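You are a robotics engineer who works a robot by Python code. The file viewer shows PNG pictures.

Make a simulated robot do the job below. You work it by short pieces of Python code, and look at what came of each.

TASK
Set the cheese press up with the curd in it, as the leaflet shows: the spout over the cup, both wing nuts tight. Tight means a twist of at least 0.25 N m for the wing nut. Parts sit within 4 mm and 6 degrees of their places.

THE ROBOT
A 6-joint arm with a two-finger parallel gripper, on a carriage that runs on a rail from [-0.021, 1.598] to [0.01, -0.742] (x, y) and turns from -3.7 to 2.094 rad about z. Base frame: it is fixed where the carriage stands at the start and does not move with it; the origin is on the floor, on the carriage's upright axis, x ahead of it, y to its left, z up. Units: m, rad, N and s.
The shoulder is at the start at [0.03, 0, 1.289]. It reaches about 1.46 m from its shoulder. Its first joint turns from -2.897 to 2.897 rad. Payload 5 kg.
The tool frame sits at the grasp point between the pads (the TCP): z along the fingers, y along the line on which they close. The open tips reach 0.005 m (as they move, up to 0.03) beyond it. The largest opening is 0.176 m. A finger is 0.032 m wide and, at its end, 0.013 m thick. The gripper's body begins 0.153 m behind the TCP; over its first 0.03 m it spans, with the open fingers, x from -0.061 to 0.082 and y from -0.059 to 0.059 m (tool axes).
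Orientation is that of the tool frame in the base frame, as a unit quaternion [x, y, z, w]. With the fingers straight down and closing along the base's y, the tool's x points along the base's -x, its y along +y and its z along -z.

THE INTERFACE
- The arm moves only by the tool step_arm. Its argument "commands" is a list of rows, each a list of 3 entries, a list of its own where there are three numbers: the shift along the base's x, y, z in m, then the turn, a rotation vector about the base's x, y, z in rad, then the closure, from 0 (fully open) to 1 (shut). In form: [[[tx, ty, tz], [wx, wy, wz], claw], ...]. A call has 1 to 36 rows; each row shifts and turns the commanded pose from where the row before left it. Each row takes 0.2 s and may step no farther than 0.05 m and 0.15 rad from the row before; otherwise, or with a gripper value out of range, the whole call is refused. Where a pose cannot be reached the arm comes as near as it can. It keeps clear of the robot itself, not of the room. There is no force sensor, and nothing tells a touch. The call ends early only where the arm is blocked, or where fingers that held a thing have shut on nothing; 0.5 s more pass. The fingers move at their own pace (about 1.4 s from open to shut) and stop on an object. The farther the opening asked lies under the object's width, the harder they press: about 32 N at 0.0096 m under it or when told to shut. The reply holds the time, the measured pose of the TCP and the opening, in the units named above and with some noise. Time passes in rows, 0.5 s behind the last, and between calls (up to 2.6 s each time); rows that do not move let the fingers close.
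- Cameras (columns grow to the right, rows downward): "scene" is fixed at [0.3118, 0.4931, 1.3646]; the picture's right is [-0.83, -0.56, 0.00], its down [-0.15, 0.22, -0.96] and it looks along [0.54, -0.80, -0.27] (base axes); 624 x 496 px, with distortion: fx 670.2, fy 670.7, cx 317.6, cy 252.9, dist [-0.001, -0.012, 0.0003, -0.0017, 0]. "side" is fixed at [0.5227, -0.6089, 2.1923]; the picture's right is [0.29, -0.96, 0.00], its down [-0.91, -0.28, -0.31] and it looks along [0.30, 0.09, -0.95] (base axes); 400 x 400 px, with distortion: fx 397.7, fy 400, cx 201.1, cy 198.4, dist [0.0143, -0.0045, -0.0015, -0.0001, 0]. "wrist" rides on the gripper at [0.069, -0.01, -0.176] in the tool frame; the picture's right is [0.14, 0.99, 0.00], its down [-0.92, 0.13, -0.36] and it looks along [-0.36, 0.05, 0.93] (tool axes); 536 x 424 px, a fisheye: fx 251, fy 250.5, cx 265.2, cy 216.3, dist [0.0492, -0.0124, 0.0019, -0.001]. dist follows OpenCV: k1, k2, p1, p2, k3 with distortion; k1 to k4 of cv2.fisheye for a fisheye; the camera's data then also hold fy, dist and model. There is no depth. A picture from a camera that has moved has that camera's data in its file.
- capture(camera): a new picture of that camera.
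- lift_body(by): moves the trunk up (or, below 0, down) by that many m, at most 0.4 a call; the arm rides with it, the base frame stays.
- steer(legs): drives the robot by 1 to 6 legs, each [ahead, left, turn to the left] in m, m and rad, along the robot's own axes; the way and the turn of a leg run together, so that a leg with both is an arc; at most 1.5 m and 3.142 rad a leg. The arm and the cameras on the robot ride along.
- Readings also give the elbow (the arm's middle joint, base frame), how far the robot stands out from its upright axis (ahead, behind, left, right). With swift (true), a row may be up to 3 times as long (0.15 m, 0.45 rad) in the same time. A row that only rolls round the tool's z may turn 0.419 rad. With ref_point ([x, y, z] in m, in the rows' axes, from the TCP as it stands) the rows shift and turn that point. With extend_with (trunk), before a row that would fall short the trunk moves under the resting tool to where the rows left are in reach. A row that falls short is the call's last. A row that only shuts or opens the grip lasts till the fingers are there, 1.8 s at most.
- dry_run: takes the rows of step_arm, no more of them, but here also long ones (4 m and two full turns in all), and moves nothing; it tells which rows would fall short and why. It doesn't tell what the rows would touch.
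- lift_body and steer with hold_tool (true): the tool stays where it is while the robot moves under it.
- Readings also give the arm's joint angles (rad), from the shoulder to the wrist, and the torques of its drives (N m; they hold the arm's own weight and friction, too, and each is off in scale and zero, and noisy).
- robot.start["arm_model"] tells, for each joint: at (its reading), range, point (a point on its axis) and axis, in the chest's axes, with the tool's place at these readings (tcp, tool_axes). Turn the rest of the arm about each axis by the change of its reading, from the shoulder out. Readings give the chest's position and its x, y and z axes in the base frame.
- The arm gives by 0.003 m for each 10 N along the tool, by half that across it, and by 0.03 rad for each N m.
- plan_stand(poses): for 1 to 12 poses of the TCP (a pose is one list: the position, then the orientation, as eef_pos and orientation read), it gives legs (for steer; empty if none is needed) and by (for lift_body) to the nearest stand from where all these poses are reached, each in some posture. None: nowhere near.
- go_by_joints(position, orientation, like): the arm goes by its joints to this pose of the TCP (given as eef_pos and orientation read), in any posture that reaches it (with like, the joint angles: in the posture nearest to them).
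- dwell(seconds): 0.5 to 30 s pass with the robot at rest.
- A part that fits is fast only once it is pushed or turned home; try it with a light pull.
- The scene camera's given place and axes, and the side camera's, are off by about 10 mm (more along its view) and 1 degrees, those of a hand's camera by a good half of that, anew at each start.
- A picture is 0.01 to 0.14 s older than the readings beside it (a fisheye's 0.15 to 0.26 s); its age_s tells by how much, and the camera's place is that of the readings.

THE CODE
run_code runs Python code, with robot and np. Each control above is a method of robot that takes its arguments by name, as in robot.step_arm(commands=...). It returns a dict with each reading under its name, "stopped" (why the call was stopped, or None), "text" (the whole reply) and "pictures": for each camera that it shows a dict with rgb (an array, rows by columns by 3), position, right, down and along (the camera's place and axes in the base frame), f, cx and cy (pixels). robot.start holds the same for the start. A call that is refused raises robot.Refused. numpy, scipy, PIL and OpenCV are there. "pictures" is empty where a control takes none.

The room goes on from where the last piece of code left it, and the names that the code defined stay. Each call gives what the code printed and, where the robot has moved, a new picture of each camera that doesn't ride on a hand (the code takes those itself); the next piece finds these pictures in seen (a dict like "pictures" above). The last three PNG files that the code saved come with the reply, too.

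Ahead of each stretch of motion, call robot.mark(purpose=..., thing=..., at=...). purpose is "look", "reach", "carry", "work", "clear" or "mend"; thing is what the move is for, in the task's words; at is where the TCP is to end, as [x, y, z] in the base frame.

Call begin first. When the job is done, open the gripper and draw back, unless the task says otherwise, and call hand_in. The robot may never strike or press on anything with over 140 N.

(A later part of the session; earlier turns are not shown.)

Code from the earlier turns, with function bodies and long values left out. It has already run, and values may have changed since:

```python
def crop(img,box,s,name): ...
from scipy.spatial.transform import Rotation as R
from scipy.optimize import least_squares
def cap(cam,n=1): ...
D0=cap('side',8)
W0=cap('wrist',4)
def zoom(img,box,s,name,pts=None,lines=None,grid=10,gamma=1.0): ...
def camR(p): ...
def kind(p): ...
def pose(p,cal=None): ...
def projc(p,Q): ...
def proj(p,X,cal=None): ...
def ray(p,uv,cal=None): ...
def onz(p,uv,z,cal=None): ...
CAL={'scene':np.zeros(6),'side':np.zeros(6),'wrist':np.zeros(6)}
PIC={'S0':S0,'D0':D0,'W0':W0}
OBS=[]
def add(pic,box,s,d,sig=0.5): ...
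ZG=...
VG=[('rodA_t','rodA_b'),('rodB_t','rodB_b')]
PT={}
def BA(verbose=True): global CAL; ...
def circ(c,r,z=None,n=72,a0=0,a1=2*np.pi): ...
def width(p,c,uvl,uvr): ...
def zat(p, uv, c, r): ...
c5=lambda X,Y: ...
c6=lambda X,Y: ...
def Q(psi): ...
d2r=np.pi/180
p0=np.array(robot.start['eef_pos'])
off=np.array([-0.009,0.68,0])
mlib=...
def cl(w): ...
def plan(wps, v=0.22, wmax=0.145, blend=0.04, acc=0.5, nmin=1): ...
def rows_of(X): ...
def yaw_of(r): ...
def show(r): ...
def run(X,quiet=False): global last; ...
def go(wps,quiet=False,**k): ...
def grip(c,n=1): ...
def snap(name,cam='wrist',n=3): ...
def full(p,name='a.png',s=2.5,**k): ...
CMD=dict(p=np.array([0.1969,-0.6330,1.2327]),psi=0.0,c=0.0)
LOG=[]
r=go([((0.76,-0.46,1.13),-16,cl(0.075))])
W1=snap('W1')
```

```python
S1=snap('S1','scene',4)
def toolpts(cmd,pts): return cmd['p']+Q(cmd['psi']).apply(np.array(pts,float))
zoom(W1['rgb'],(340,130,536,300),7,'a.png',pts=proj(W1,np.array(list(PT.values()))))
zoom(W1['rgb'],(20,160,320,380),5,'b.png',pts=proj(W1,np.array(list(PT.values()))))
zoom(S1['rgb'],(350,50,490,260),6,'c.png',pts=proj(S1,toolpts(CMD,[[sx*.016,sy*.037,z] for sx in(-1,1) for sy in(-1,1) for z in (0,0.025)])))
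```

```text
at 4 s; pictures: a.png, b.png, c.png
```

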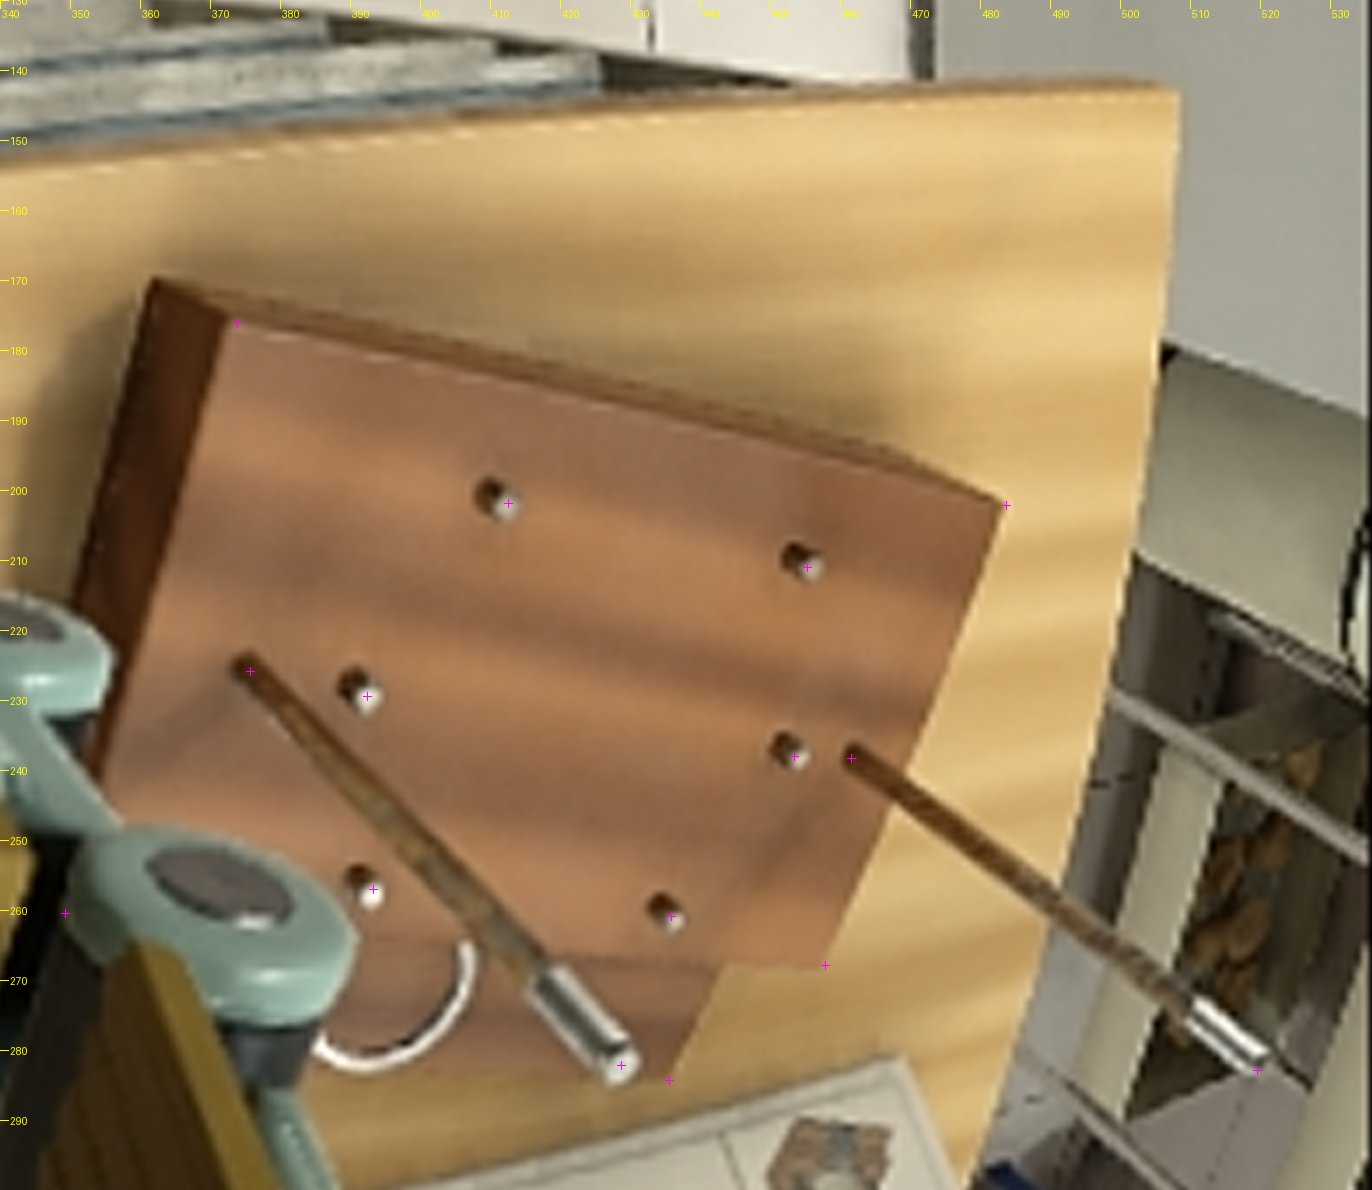

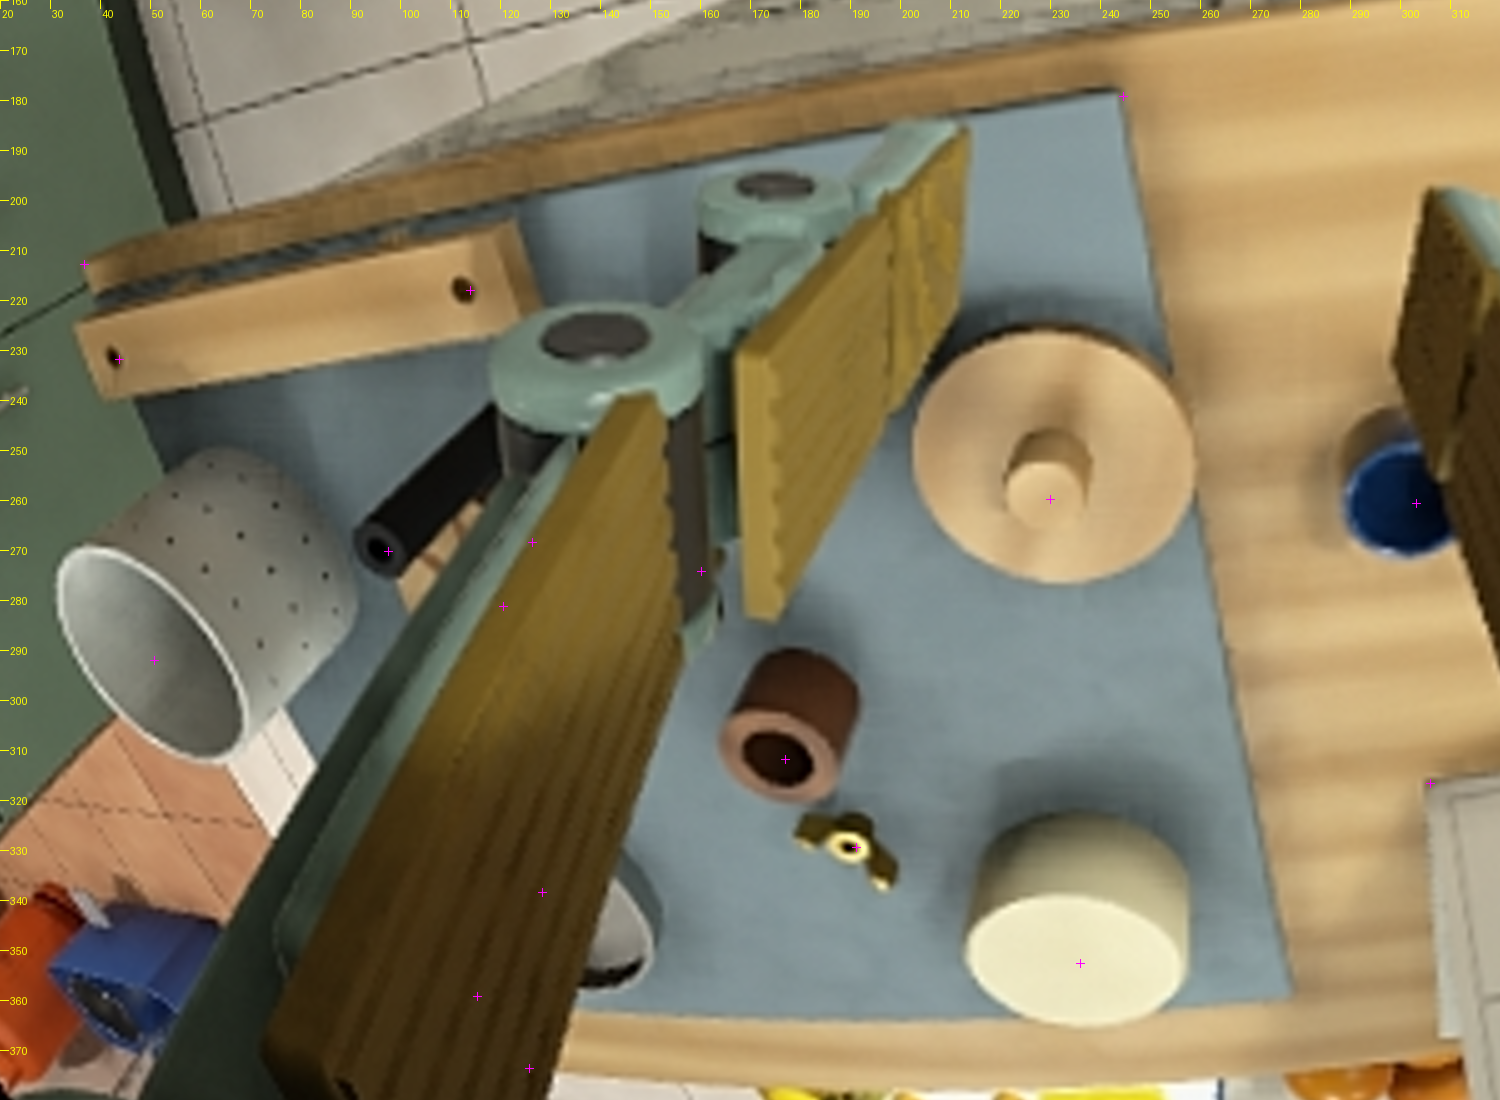

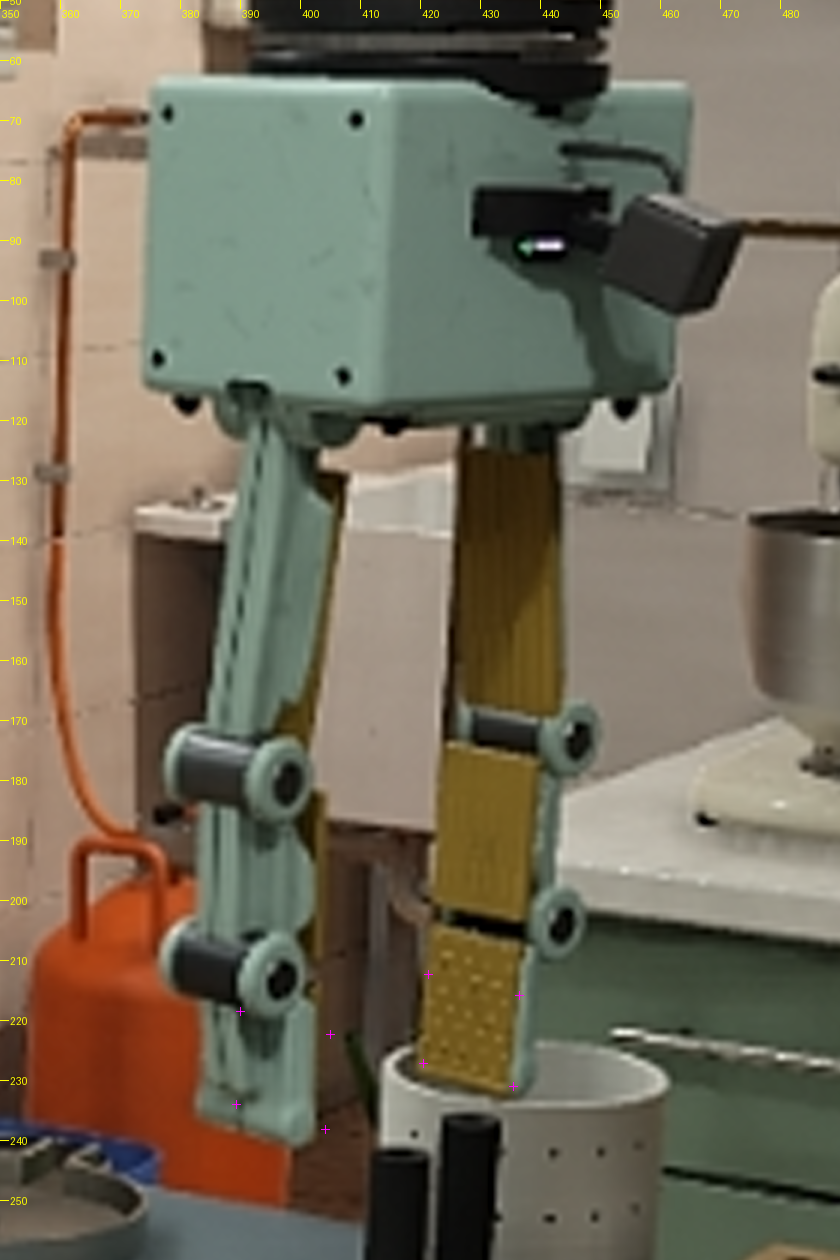

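```python
add('W1',(340,130),7,dict(rodB_t=(620,1066),rodB_b=(246,667),rodA_b=(853,757),p4=(498,500),p3=(802,561),p5=(360,690),p2=(789,750),p6=(364,887),p1=(666,912),bB0=(226,318),bA0=(1006,502),bA1=(823,967),lA=(667,1081)),0.4)
add('W1',(340,130),7,dict(rodA_t=(1259,1064)),0.8)
add('W1',(20,160),5,dict(mat0=(1119,91),h1=(464,289),h2=(114,357),sl2=(377,547),mould=(152,653),knob=(1045,496),spacer=(778,757),nut1=(848,846),curd=(1075,959),leafR=(1424,778),tab1=(83,263)),0.4)
BA()
Rhe=Q(0).as_matrix().T@camR(W0); the=np.array([0.069,-0.01,-0.176])
def toolpose(p):
    Rt=camR(p)@Rhe.T; return np.array(p['position'])-Rt@the,Rt
def tp(p,pts):
    o,Rt=toolpose(p); return o+np.array(pts,float)@Rt.T
zoom(W1['rgb'],(180,170,330,260),9,'a.png',pts=proj(W1,tp(W1,[[sx*.016,sy*.0372,z] for sx in(-1,1) for sy in(-1,1) for z in (0.028,)])))
zoom(W0['rgb'],(90,170,420,290),4.5,'b.png',pts=proj(W0,tp(W0,[[sx*.016,sy*.088,z] for sx in(-1,1) for sy in(-1,1) for z in (0.005,)])))
zoom(S1['rgb'],(370,190,460,250),12,'c.png',pts=proj(S1,tp(W1,[[sx*.016,sy*.0372,z] for sx in(-1,1) for sy in(-1,1) for z in (0.028,)])))
```

```text
{'scene': array([ 0.0031, -0.0069,  0.0064, -0.0123,  0.0055, -0.0137]), 'side': array([ 0.0047,  0.0019, -0.0153, -0.0034,  0.0076,  0.0037]), 'wrist': array([ 0.004 , -0.0007,  0.0077,  0.007 ,  0.0002, -0.0012])} [0.0047 0.0052 0.0065 0.0022 0.0021 0.002  0.0053 0.0049 0.0061 0.0037 0.0038 0.0021 0.0036 0.0032 0.0054 0.0014 0.0018 0.0018]
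bA0 [ 0.8532 -0.0548  0.9501] [3.9 4.5 5.4] [('D0', (-0.2, -0.2)), ('S0', (0.0, -0.1)), ('W0', (0.1, 0.4)), ('W1', (-0.1, -0.1))]
bA1 [ 0.9914 -0.0933  0.9499] [3.9 4.5 5.4] [('D0', (-0.2, 0.2)), ('S0', (-0.2, -0.8)), ('W1', (-0.0, -0.2))]
bB0 [ 0.7834 -0.2982  0.95  ] [3.5 4.  5.4] [('D0', (-0.0, -0.4)), ('S0', (0.2, -0.1)), ('W0', (-0.5, 0.5)), ('W1', (0.1, -0.0))]
bB1 [ 0.9221 -0.3385  0.9502] [3.6 4.  5.4] [('D0', (0.0, 0.3)), ('S0', (-0.1, 0.0)), ('W0', (-0.2, 0.2))]
cup [ 0.9203 -0.4145  0.9324] [3.5 4.  5.5] [('D0', (0.1, 0.2)), ('S0', (-0.1, -0.1)), ('W0', (0.2, -0.1))]
curd [ 1.1084 -0.5663  0.9611] [3.5 3.6 5.6] [('D0', (-0.2, 0.0)), ('S0', (0.1, 0.2)), ('W0', (-0.1, -0.1)), ('W1', (-0.0, 0.2))]
disc [ 0.9328 -0.7775  0.9258] [3.1 3.6 5.7] [('D0', (0.0, -0.1)), ('S0', (0.0, -0.0)), ('W0', (0.2, -0.2))]
h1 [ 0.796  -0.7245  0.9399] [3.  3.4 5.5] [('D0', (0.1, -0.1)), ('S0', (-0.2, -0.3)), ('W0', (0.3, -0.1)), ('W1', (-0.0, -0.2))]
h2 [ 0.7992 -0.9244  0.94  ] [2.8 3.5 5.5] [('D0', (0.3, -0.0)), ('S0', (-0.0, -0.0)), ('W0', (0.3, -0.3)), ('W1', (0.1, -0.1))]
knob [ 0.8917 -0.5331  0.9493] [3.2 3.6 5.5] [('D0', (-0.2, -0.1)), ('S0', (0.0, 0.2)), ('W0', (0.2, 1.3)), ('W1', (-0.1, -0.0))]
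lA [ 1.0552 -0.1119  0.9111] [4.  4.4 5.5] [('D0', (0.0, -0.2)), ('S0', (-0.0, -0.1)), ('W1', (-0.1, -0.2))]
lB [ 0.984  -0.3568  0.9111] [4.  4.2 5.5] [('D0', (0.1, 0.1)), ('W0', (0.2, 0.3))]
leafR [ 1.081  -0.4148  0.9021] [3.6 3.8 5.6] [('D0', (0.2, 0.2)), ('S0', (0.1, 0.5)), ('W0', (0.2, -0.4)), ('W1', (0.1, 0.3))]
mat0 [ 0.7725 -0.4914  0.9102] [3.3 3.7 5.5] [('D0', (-0.2, 0.0)), ('S0', (-0.1, 0.0)), ('W0', (0.4, -0.1)), ('W1', (-0.1, 0.0))]
mat2 [ 1.2156 -0.9547  0.9102] [3.8 4.  5.5] [('D0', (0.0, -0.0))]
mould [ 0.9075 -0.9125  0.9977] [2.9 3.5 5.6] [('D0', (-0.4, 0.1)), ('S0', (0.1, 0.4)), ('W0', (-0.2, -0.4)), ('W1', (-0.2, 0.4))]
nut1 [ 1.0682 -0.6608  0.9268] [3.3 3.6 5.6] [('D0', (0.3, -0.1)), ('S0', (0.1, -0.1)), ('W1', (0.2, -0.1))]
nut2 [ 0.9212 -0.6786  0.9268] [3.2 3.7 5.6] [('D0', (-0.0, 0.0)), ('S0', (-0.0, -0.0))]
p1 [ 0.955  -0.1632  0.9553] [3.8 4.3 5.4] [('D0', (0.1, 0.3)), ('S0', (0.1, 0.1)), ('W0', (-0.2, -0.0)), ('W1', (0.1, 0.2))]
p2 [ 0.9125 -0.1295  0.9554] [3.8 4.4 5.4] [('D0', (0.1, 0.1)), ('S0', (0.2, 0.2)), ('W0', (-0.0, -0.3)), ('W1', (0.2, 0.3))]
p3 [ 0.8584 -0.1355  0.9554] [3.8 4.3 5.4] [('D0', (0.1, 0.0)), ('S0', (0.2, 0.2)), ('W0', (0.0, 0.2)), ('W1', (0.1, 0.2))]
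p4 [ 0.8308 -0.2313  0.9552] [3.6 4.1 5.4] [('D0', (0.3, 0.1)), ('S0', (-0.1, -0.1)), ('W0', (-0.0, 0.0)), ('W1', (0.1, -0.0))]
p5 [ 0.8733 -0.2655  0.9554] [3.6 4.  5.4] [('D0', (0.0, -0.0)), ('S0', (0.1, 0.2)), ('W0', (-0.0, -0.0)), ('W1', (0.0, 0.1))]
p6 [ 0.9274 -0.2596  0.9553] [3.6 4.1 5.4] [('D0', (0.3, 0.1)), ('S0', (0.0, 0.0)), ('W1', (0.1, 0.0))]
rodA_b [ 0.9208 -0.1014  0.9505] [3.8 4.4 5.4] [('D0', (-0.2, -0.2)), ('S0', (-0.1, 0.0)), ('W0', (-0.2, -0.4)), ('W1', (-0.3, -0.3))]
rodA_t [ 0.9208 -0.1014  1.1075] [3.8 4.4 5.3] [('D0', (-0.4, -0.1)), ('S0', (0.0, -0.2)), ('W1', (0.1, 0.6))]
rodB_b [ 0.8652 -0.2931  0.9504] [3.5 3.9 5.4] [('D0', (-0.1, -0.3)), ('S0', (-0.1, 0.3)), ('W0', (-0.1, -0.6)), ('W1', (-0.1, -0.0))]
rodB_t [ 0.8652 -0.293   1.1082] [3.5 3.9 5.3] [('D0', (0.1, -0.0)), ('S0', (-0.3, -0.1)), ('W1', (-0.2, -0.3))]
sl1 [ 0.8436 -0.6643  1.0316] [3.1 3.5 5.4] [('D0', (0.1, 0.1)), ('S0', (-0.1, -0.0)), ('W0', (0.1, -0.1))]
sl2 [ 0.8436 -0.7196  1.0315] [3.  3.4 5.4] [('D0', (0.2, 0.3)), ('S0', (0.2, -0.2)), ('W0', (-0.2, 0.2)), ('W1', (0.2, 0.0))]
spacer [ 0.9933 -0.6596  0.9526] [3.2 3.5 5.6] [('D0', (-0.0, -0.2)), ('S0', (0.1, -0.0)), ('W0', (-0.4, 0.1)), ('W1', (0.1, -0.0))]
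tab1 [ 0.7642 -0.9734  0.9019] [2.8 3.6 5.6] [('D0', (-0.1, -0.2)), ('S0', (-0.2, -0.2)), ('W0', (0.2, -0.1)), ('W1', (-0.2, -0.1))]
tab2 [ 1.2979 -0.9654  0.902 ] [3.6 3.9 5.7] [('D0', (0.0, 0.2)), ('S0', (-0.2, -0.2)), ('W0', (0.0, -0.8))]
traypin [ 1.1068 -0.8442  0.9216] [3.3 3.7 5.8] [('D0', (-0.0, -0.2)), ('S0', (0.2, 0.1)), ('W0', (-0.0, 0.1))]
at 4 s; pictures: a.png, b.png, c.png
```

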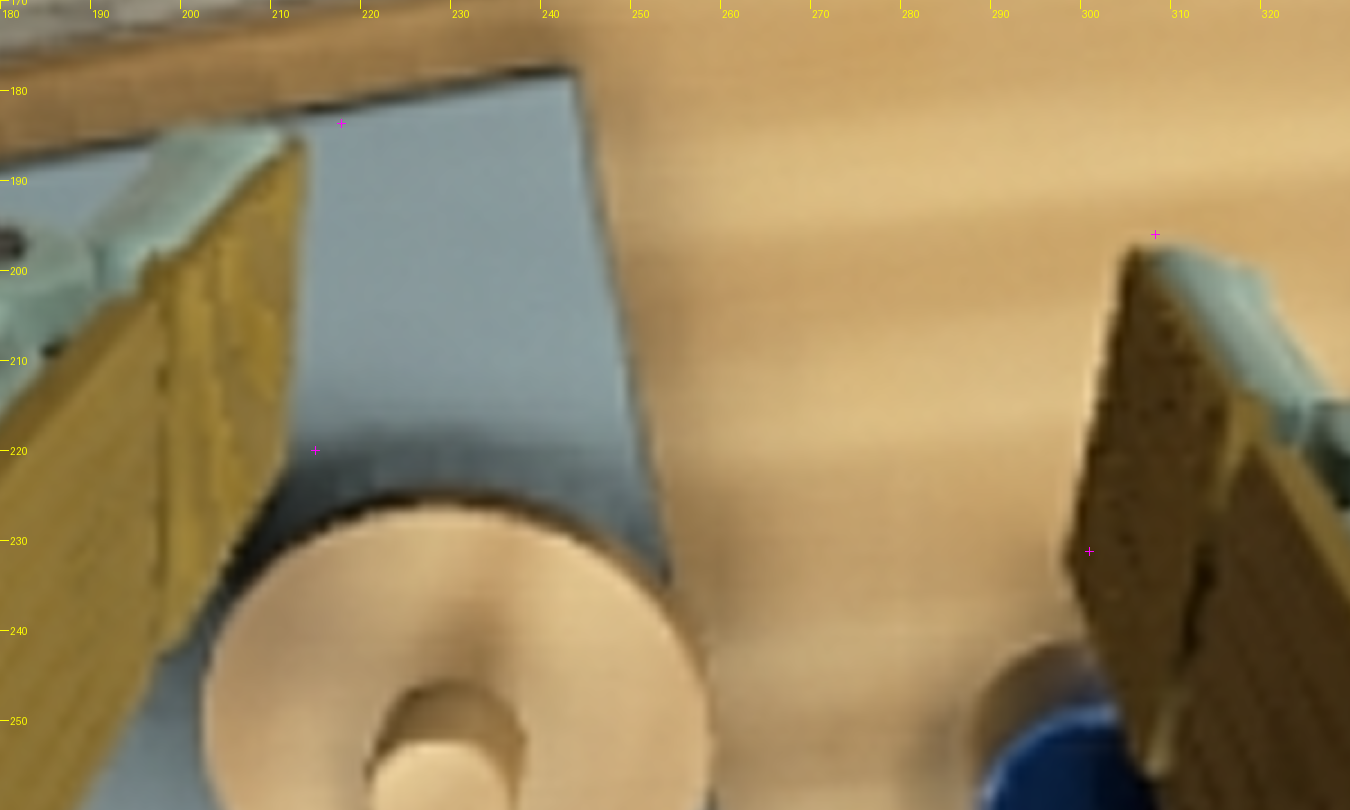

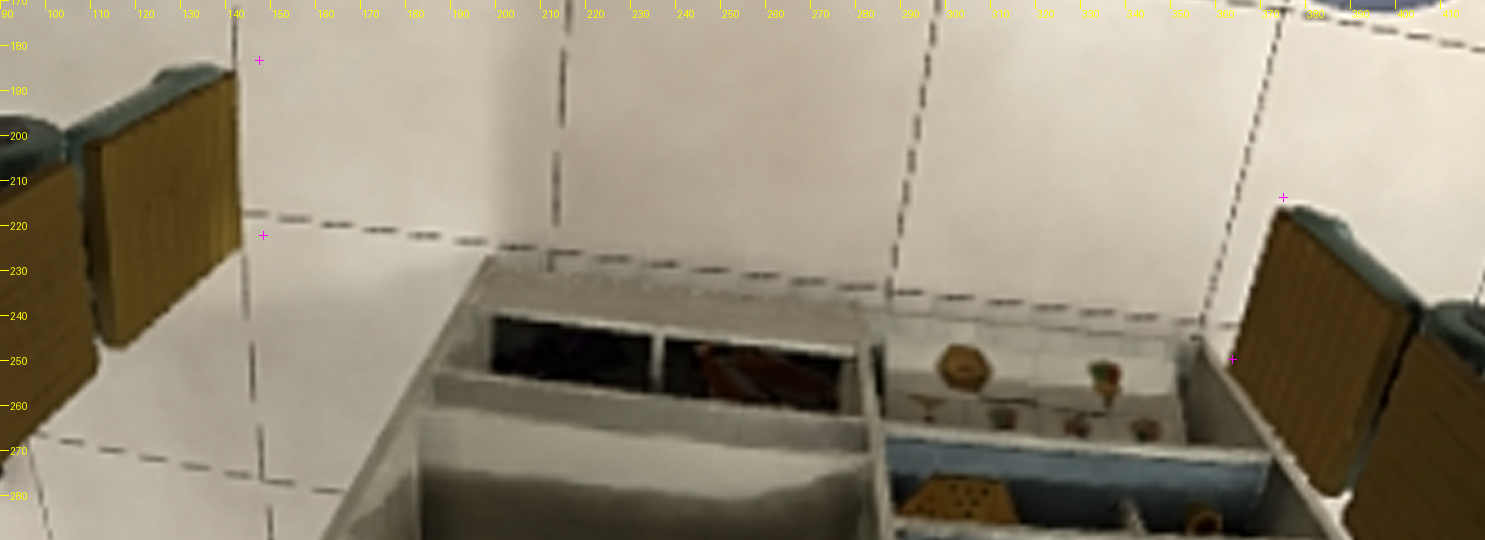

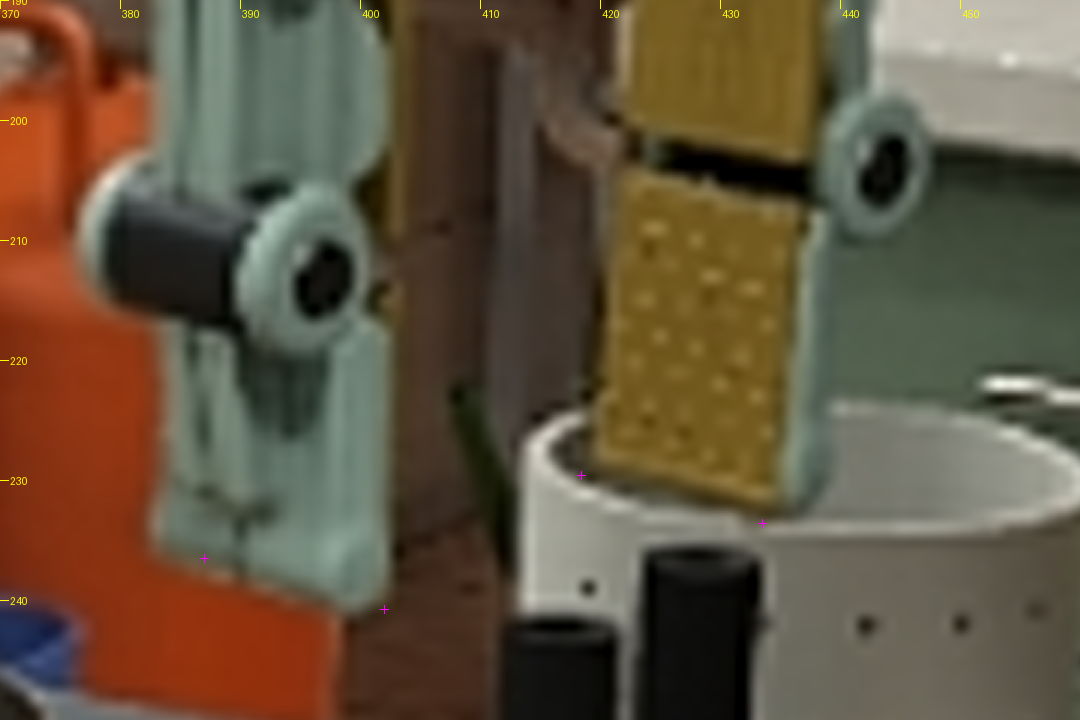

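```python
TOBS=[]  # pic, pic giving the tool pose, sx, sy, state, uv, sigma
TST={'open':(0.176,0.005,0.001),'w75':(0.0745,0.028,0.002)}
def addt(pic,ref,st,box,s,d,sig=0.5):
    for (sx,sy),(X,Y) in d.items(): TOBS.append((pic,ref,sx,sy,st,np.array([box[0]+X/s,box[1]+Y/s]),sig))
addt('W0','W0','open',(90,170),4.5,{(1,-1):(236,70),(-1,-1):(241,247),(1,1):(1279,207),(-1,1):(1228,372)})
addt('W1','W1','w75',(180,170),9,{(1,-1):(307,137),(-1,-1):(287,465),(1,1):(1122,245),(-1,1):(1062,563)},0.4)
addt('S1','W1','w75',(370,190),12,{(-1,-1):(592,465),(1,-1):(778,514)},0.4)
STAND={}; SOFF={}
def BA(verbose=True,only=None):
    global CAL,TIPZ
    names=sorted({o[1] for o in OBS}); idx={n:i for i,n in enumerate(names)}
    for n in names:
        if n not in PT:
            o=[o for o in OBS if o[1]==n][0]; PT[n]=onz(PIC[o[0]],o[2],0.95)
    sts=list(TST); t0=np.r_[0.016,np.array([TST[s][:2] for s in sts]).ravel()]; ts=np.r_[0.0004,np.array([[0.0006,TST[s][2]] for s in sts]).ravel()]
    N=18+3*len(names)
    x0=np.r_[CAL['scene'],CAL['side'],CAL['wrist'],np.concatenate([PT[n] for n in names]),t0]
    by={}
    for o in OBS: by.setdefault(o[0],[]).append(o)
    by={k:(np.array([idx[o[1]] for o in v]),np.array([o[2] for o in v]),np.array([o[3] for o in v])) for k,v in by.items()}
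    TP={o[1]:toolpose(PIC[o[1]]) for o in TOBS}
    pr=np.r_[[.007,.007,.012],[.012]*3,[.007,.007,.012],[.012]*3,[.004,.004,.007],[.007]*3]
    def tres(cal,t):
        out=[]
        for pic,ref,sx,sy,st,uv,sg in TOBS:
            j=1+2*sts.index(st); o,Rt=TP[ref]; out.append((proj(PIC[pic],o+Rt@[sx*t[0],sy*t[j]/2,t[j+1]],cal)-uv)/sg)
        return np.concatenate(out)
    def f(x):
        cal={'scene':x[:6],'side':x[6:12],'wrist':x[12:18]}; X=x[18:N].reshape(-1,3); r=[]
        for k,(i,uv,sg) in by.items(): r.append(((proj(PIC[k],X[i],cal)-uv)/sg[:,None]).ravel())
        r.append(x[:18]/pr); r.append((x[N:]-t0)/ts); r.append(tres(cal,x[N:]))
        for g in ZG:
            z=X[[idx[n] for n in g if n in idx],2]; r.append((z-z.mean())/0.0005)
        for a,b in VG: r.append((X[idx[a],:2]-X[idx[b],:2])/0.0003)
        return np.concatenate(r)
    s=least_squares(f,x0,loss='soft_l1',f_scale=2,x_scale=0.01); x=s.x
    CAL={'scene':x[:6],'side':x[6:12],'wrist':x[12:18]}
    C=np.linalg.pinv(s.jac.T@s.jac); sd=np.sqrt(np.diag(C))
    for n in names: PT[n]=x[18+3*idx[n]:21+3*idx[n]]
    if verbose:
        print({k:v.round(4) for k,v in CAL.items()},sd[:18].round(4)); print('tool',sts,x[N:].round(4),tres(CAL,x[N:]).round(1))
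        for n in (only or names): print(n,PT[n].round(4),(sd[18+3*idx[n]:21+3*idx[n]]*1000).round(1),[(o[0],tuple((proj(PIC[o[0]],PT[n])-o[2]).round(1).tolist())) for o in OBS if o[1]==n and (only or np.abs(proj(PIC[o[0]],PT[n])-o[2]).max()>0.5)])
BA()
```

```text
{'scene': array([ 0.0004, -0.0049,  0.0049, -0.0136,  0.0062, -0.0145]), 'side': array([ 0.0032,  0.002 , -0.0127, -0.0035,  0.0067,  0.0044]), 'wrist': array([ 0.0066, -0.0026,  0.0104,  0.0064,  0.0008, -0.0004])} [0.002  0.0024 0.0036 0.002  0.0017 0.0017 0.0047 0.0046 0.0029 0.0035 0.0035 0.0016 0.0004 0.0004 0.0011 0.0012 0.0016 0.0011]
tool ['open', 'w75'] [0.016  0.1764 0.0045 0.0742 0.0297] [-0.3 -0.  -0.1 -0.2 -0.8  0.4 -0.9  0.2  0.8 -0.5 -0.3 -0.5  1.3 -0.2 -0.1  0.1  0.  -0.2 -1.1 -0.6]
bA0 [ 0.8534 -0.0518  0.9473] [0.9 1.5 1.5] []
bA1 [ 0.9915 -0.0904  0.9471] [1.1 1.4 1.5] [('S0', (-0.2, -0.9))]
bB0 [ 0.7834 -0.2953  0.9472] [0.6 0.8 1.5] [('W0', (-0.5, 0.5))]
bB1 [ 0.9221 -0.3355  0.9474] [1.2 1.3 1.5] []
cup [ 0.9203 -0.4116  0.9294] [1.2 1.4 1.8] []
curd [ 1.1085 -0.5637  0.9578] [1.6 1.  1.9] []
disc [ 0.9327 -0.7749  0.9225] [1.4 1.7 2. ] []
h1 [ 0.7958 -0.7217  0.9367] [0.7 1.2 1.6] []
h2 [ 0.7988 -0.9216  0.9368] [0.9 1.7 1.6] []
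knob [ 0.8916 -0.5302  0.9462] [0.9 0.8 1.7] [('W0', (0.2, 1.3))]
lA [ 1.0553 -0.109   0.9082] [1.4 1.4 1.8] []
lB [ 0.984  -0.354   0.9081] [2.  1.7 1.9] []
leafR [ 1.0812 -0.412   0.8988] [1.4 0.9 1.8] []
mat0 [ 0.7724 -0.4884  0.9074] [0.6 0.7 1.7] []
mat2 [ 1.215  -0.9519  0.9074] [2.6 2.4 1.8] []
mould [ 0.9073 -0.91    0.9943] [1.2 1.9 1.9] []
nut1 [ 1.0681 -0.6581  0.9236] [1.4 1.3 1.8] []
nut2 [ 0.9211 -0.6759  0.9236] [1.3 1.7 1.8] []
p1 [ 0.9551 -0.1603  0.9525] [1.  1.2 1.5] []
p2 [ 0.9126 -0.1266  0.9525] [0.9 1.3 1.5] []
p3 [ 0.8586 -0.1325  0.9525] [0.8 1.2 1.5] []
p4 [ 0.8309 -0.2284  0.9524] [0.7 1.  1.5] []
p5 [ 0.8733 -0.2626  0.9525] [0.8 0.9 1.5] []
p6 [ 0.9275 -0.2567  0.9524] [0.9 0.9 1.5] []
rodA_b [ 0.921  -0.0984  0.9477] [0.9 1.3 1.5] []
rodA_t [ 0.921  -0.0984  1.1047] [0.9 1.3 1.3] [('W1', (0.1, 0.6))]
rodB_b [ 0.8652 -0.2902  0.9476] [0.6 0.7 1.5] [('W0', (-0.1, -0.6))]
rodB_t [ 0.8652 -0.2902  1.1052] [0.6 0.7 1.2] []
sl1 [ 0.8437 -0.6617  1.0284] [1.1 1.4 1.5] []
sl2 [ 0.8434 -0.7169  1.0284] [0.8 1.2 1.5] []
spacer [ 0.9933 -0.6569  0.9493] [1.3 1.2 1.9] []
tab1 [ 0.7638 -0.9706  0.8985] [0.9 1.9 1.8] []
tab2 [ 1.2975 -0.9627  0.8986] [2.3 2.3 1.9] [('W0', (0.2, -0.8))]
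traypin [ 1.1067 -0.8416  0.9181] [1.9 2.  2.3] []
at 4 s; pictures: none, as the robot has not moved
```

```python
r=go([((0.9203,-0.4116,1.06),-16),((0.9203,-0.4116,0.985),)],blend=0.05)
W2=snap('W2'); print(toolpose(W2)[0]-CMD['p'])
full(W2,pts=proj(W2,np.array(list(PT.values()))),lines=[proj(W2,circ(PT['cup'],0.0218))])
```

```text
t 6.1 cmd [ 0.9203 -0.4116  0.985 ] -16.0 err mm [-0.4 -0.4 -0.9] mrad [ 1.4 -4.2  2.2] w 0.0739 q [0.433, 1.047, 0.0, 1.197, 0.002, 0.895, -0.159] tau [-1.4, -79.54, 1.79, -16.18, 0.09, 0.01, 0.0] chest [-0.0009, 0.0008, 1.2888] 
[ 0.00018619  0.00095071 -0.00031972]
at 6 s; pictures: scene, side, a.png
```

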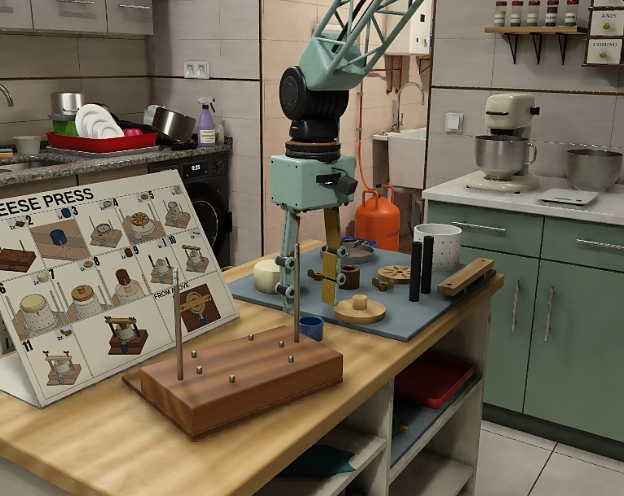

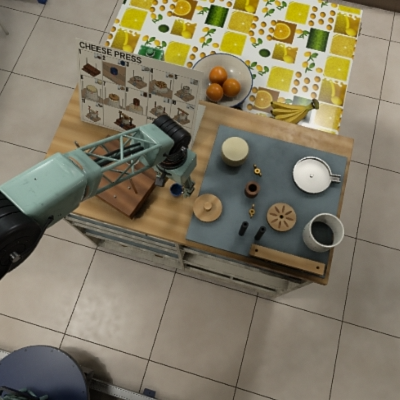

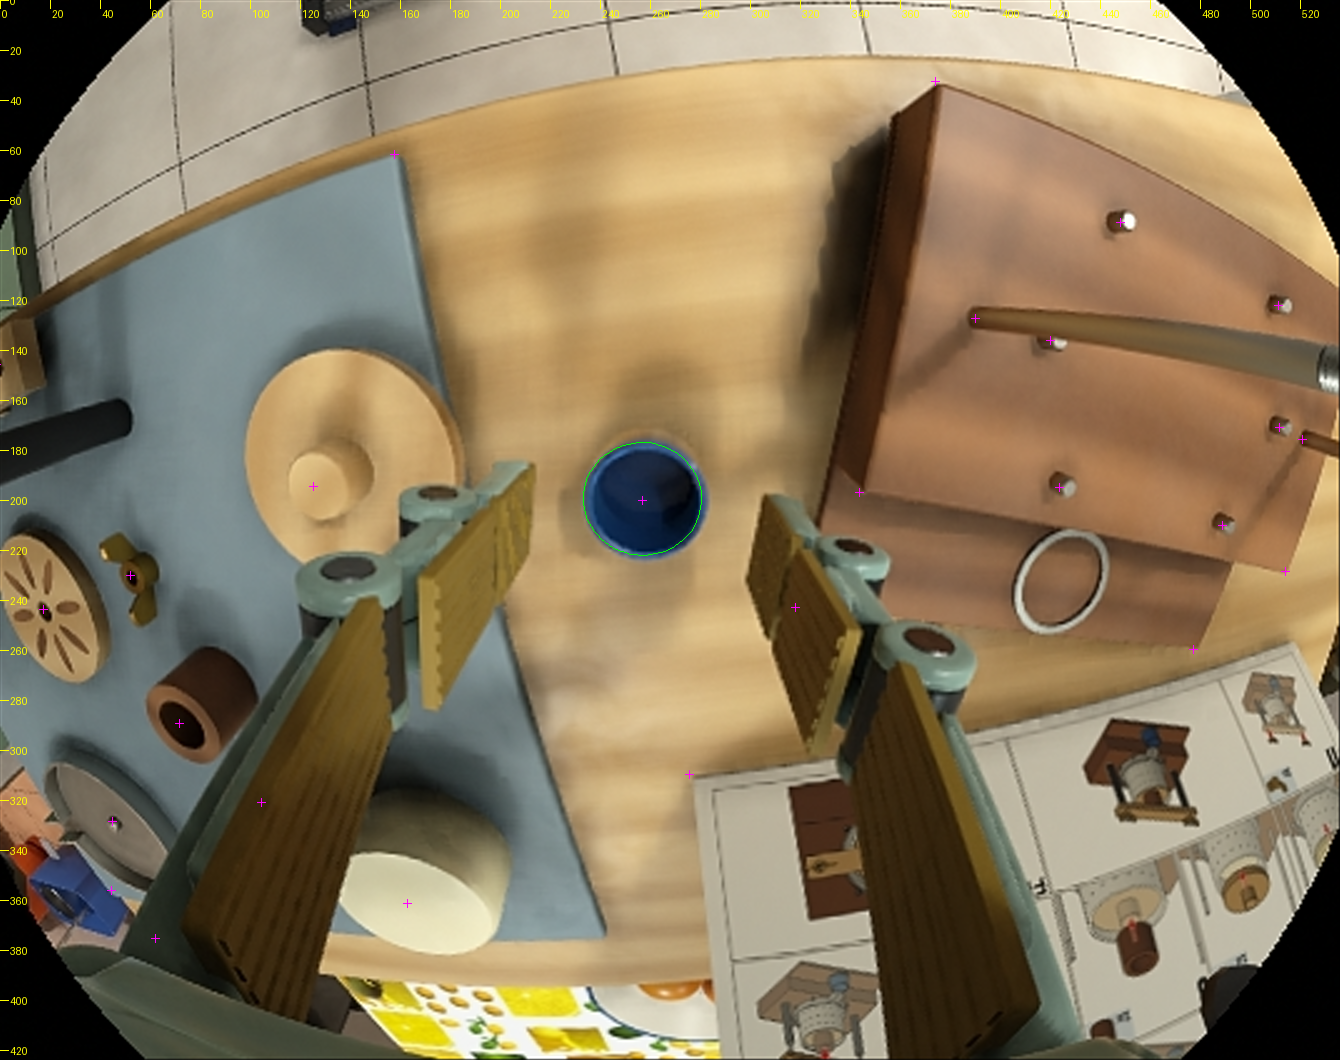

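```python
from scipy.ndimage import map_coordinates, gaussian_filter1d
def edges(p,X,Xn,rng=3.0,pol=0,wgt=None,sm=0.5):
    # X: 3D points on the contour; Xn: neighbours along it; returns edge pixels, normals, strength
    u=proj(p,X); t=proj(p,Xn)-u; t/=np.linalg.norm(t,axis=1)[:,None]; n=np.c_[-t[:,1],t[:,0]]
    s=np.arange(-rng-1,rng+1.01,0.1); G=u[:,None,:]+n[:,None,:]*s[None,:,None]
    img=p['rgb'].astype(float)
    I=np.stack([map_coordinates(img[...,c],[G[...,1],G[...,0]],order=3,mode='nearest') for c in range(3)],-1)
    d=gaussian_filter1d(I,sm*10,axis=1,order=1)*10
    g=np.linalg.norm(d,axis=2) if (pol==0 and wgt is None) else (d@(np.array(wgt,float) if wgt is not None else np.ones(3)*pol/1.73))
    g[:,:10]=-1e9; g[:,-10:]=-1e9; k=g.argmax(1); st=g[np.arange(len(k)),k]; st[(k<=10)|(k>=len(s)-11)]=0
    return u+n*s[k][:,None],n,st
def fitc(p,c,r,arcs=((0,360),),rng=3,pol=0,wgt=None,fixr=False,minst=5,it=3,step=4,verbose=True):
    # circle at the height c[2]; pol=+1: brighter outside (seen from above)
    a=np.concatenate([np.arange(a0,a1,step) for a0,a1 in arcs])*d2r; x=np.array([c[0],c[1],r]); z=c[2]
    C=lambda x,a:np.c_[x[0]+(r if fixr else x[2])*np.cos(a),x[1]+(r if fixr else x[2])*np.sin(a),np.full(len(a),z)]
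    for i in range(it):
        e,n,st=edges(p,C(x,a),C(x,a+1e-3),rng if i==0 else min(rng,1.5),pol,wgt); m=st>minst
        f=lambda y:np.r_[((proj(p,C(y,a[m]))-e[m])*n[m]).sum(1),(y[2]-r)*1e-3]
        x=least_squares(f,x,loss='cauchy',f_scale=0.3,x_scale=0.001).x
    if verbose: print('circle',x.round(4),'z',round(z,4),'n',m.sum(),'/',len(a),'med px',np.median(np.abs(f(x))).round(2))
    return np.array([x[0],x[1],z]),(r if fixr else x[2]),e[m]
def around(p,X,h,s,name,**k):
    u=proj(p,X); h=(h,h) if np.isscalar(h) else h; b=(int(u[0]-h[0]),int(u[1]-h[1]),int(u[0]+h[0]),int(u[1]+h[1])); zoom(p['rgb'],b,s,name,**k); print(name,'box',b[:2],'s',s)
c,r_,e=fitc(W2,PT['cup']+[.001,.001,0],0.0225,wgt=(1,0,-0.5))
around(W2,c,45,10,'a.png',pts=e)
rg=np.array([0.992,-0.221,0.908])
c1,r1,e1=fitc(W2,rg,0.0285,pol=-1); c2,r2,e2=fitc(W2,rg,0.025,pol=1)
around(W2,np.array([0.93,-0.22,0.94]),(90,120),6,'b.png',pts=np.r_[e1,e2])
c3,_,_=fitc(D0,rg,0.0295,pol=-1,rng=2); c4,_,_=fitc(D0,rg,0.0235,pol=1,rng=2)
zoom(W2['rgb'],(0,120,220,400),5,'c.png')
```

```text
circle [ 0.9209 -0.4107  0.0229] z 0.9294 n 90 / 90 med px 0.1
a.png box (213, 155) s 10
circle [ 0.9935 -0.2181  0.028 ] z 0.908 n 90 / 90 med px 0.1
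circle [ 0.9934 -0.218   0.0242] z 0.908 n 90 / 90 med px 0.1
b.png box (355, 70) s 6
circle [ 0.9924 -0.2213  0.0287] z 0.908 n 90 / 90 med px 0.01
circle [ 0.9922 -0.2211  0.0224] z 0.908 n 90 / 90 med px 0.01
at 6 s; pictures: a.png, b.png, c.png
```

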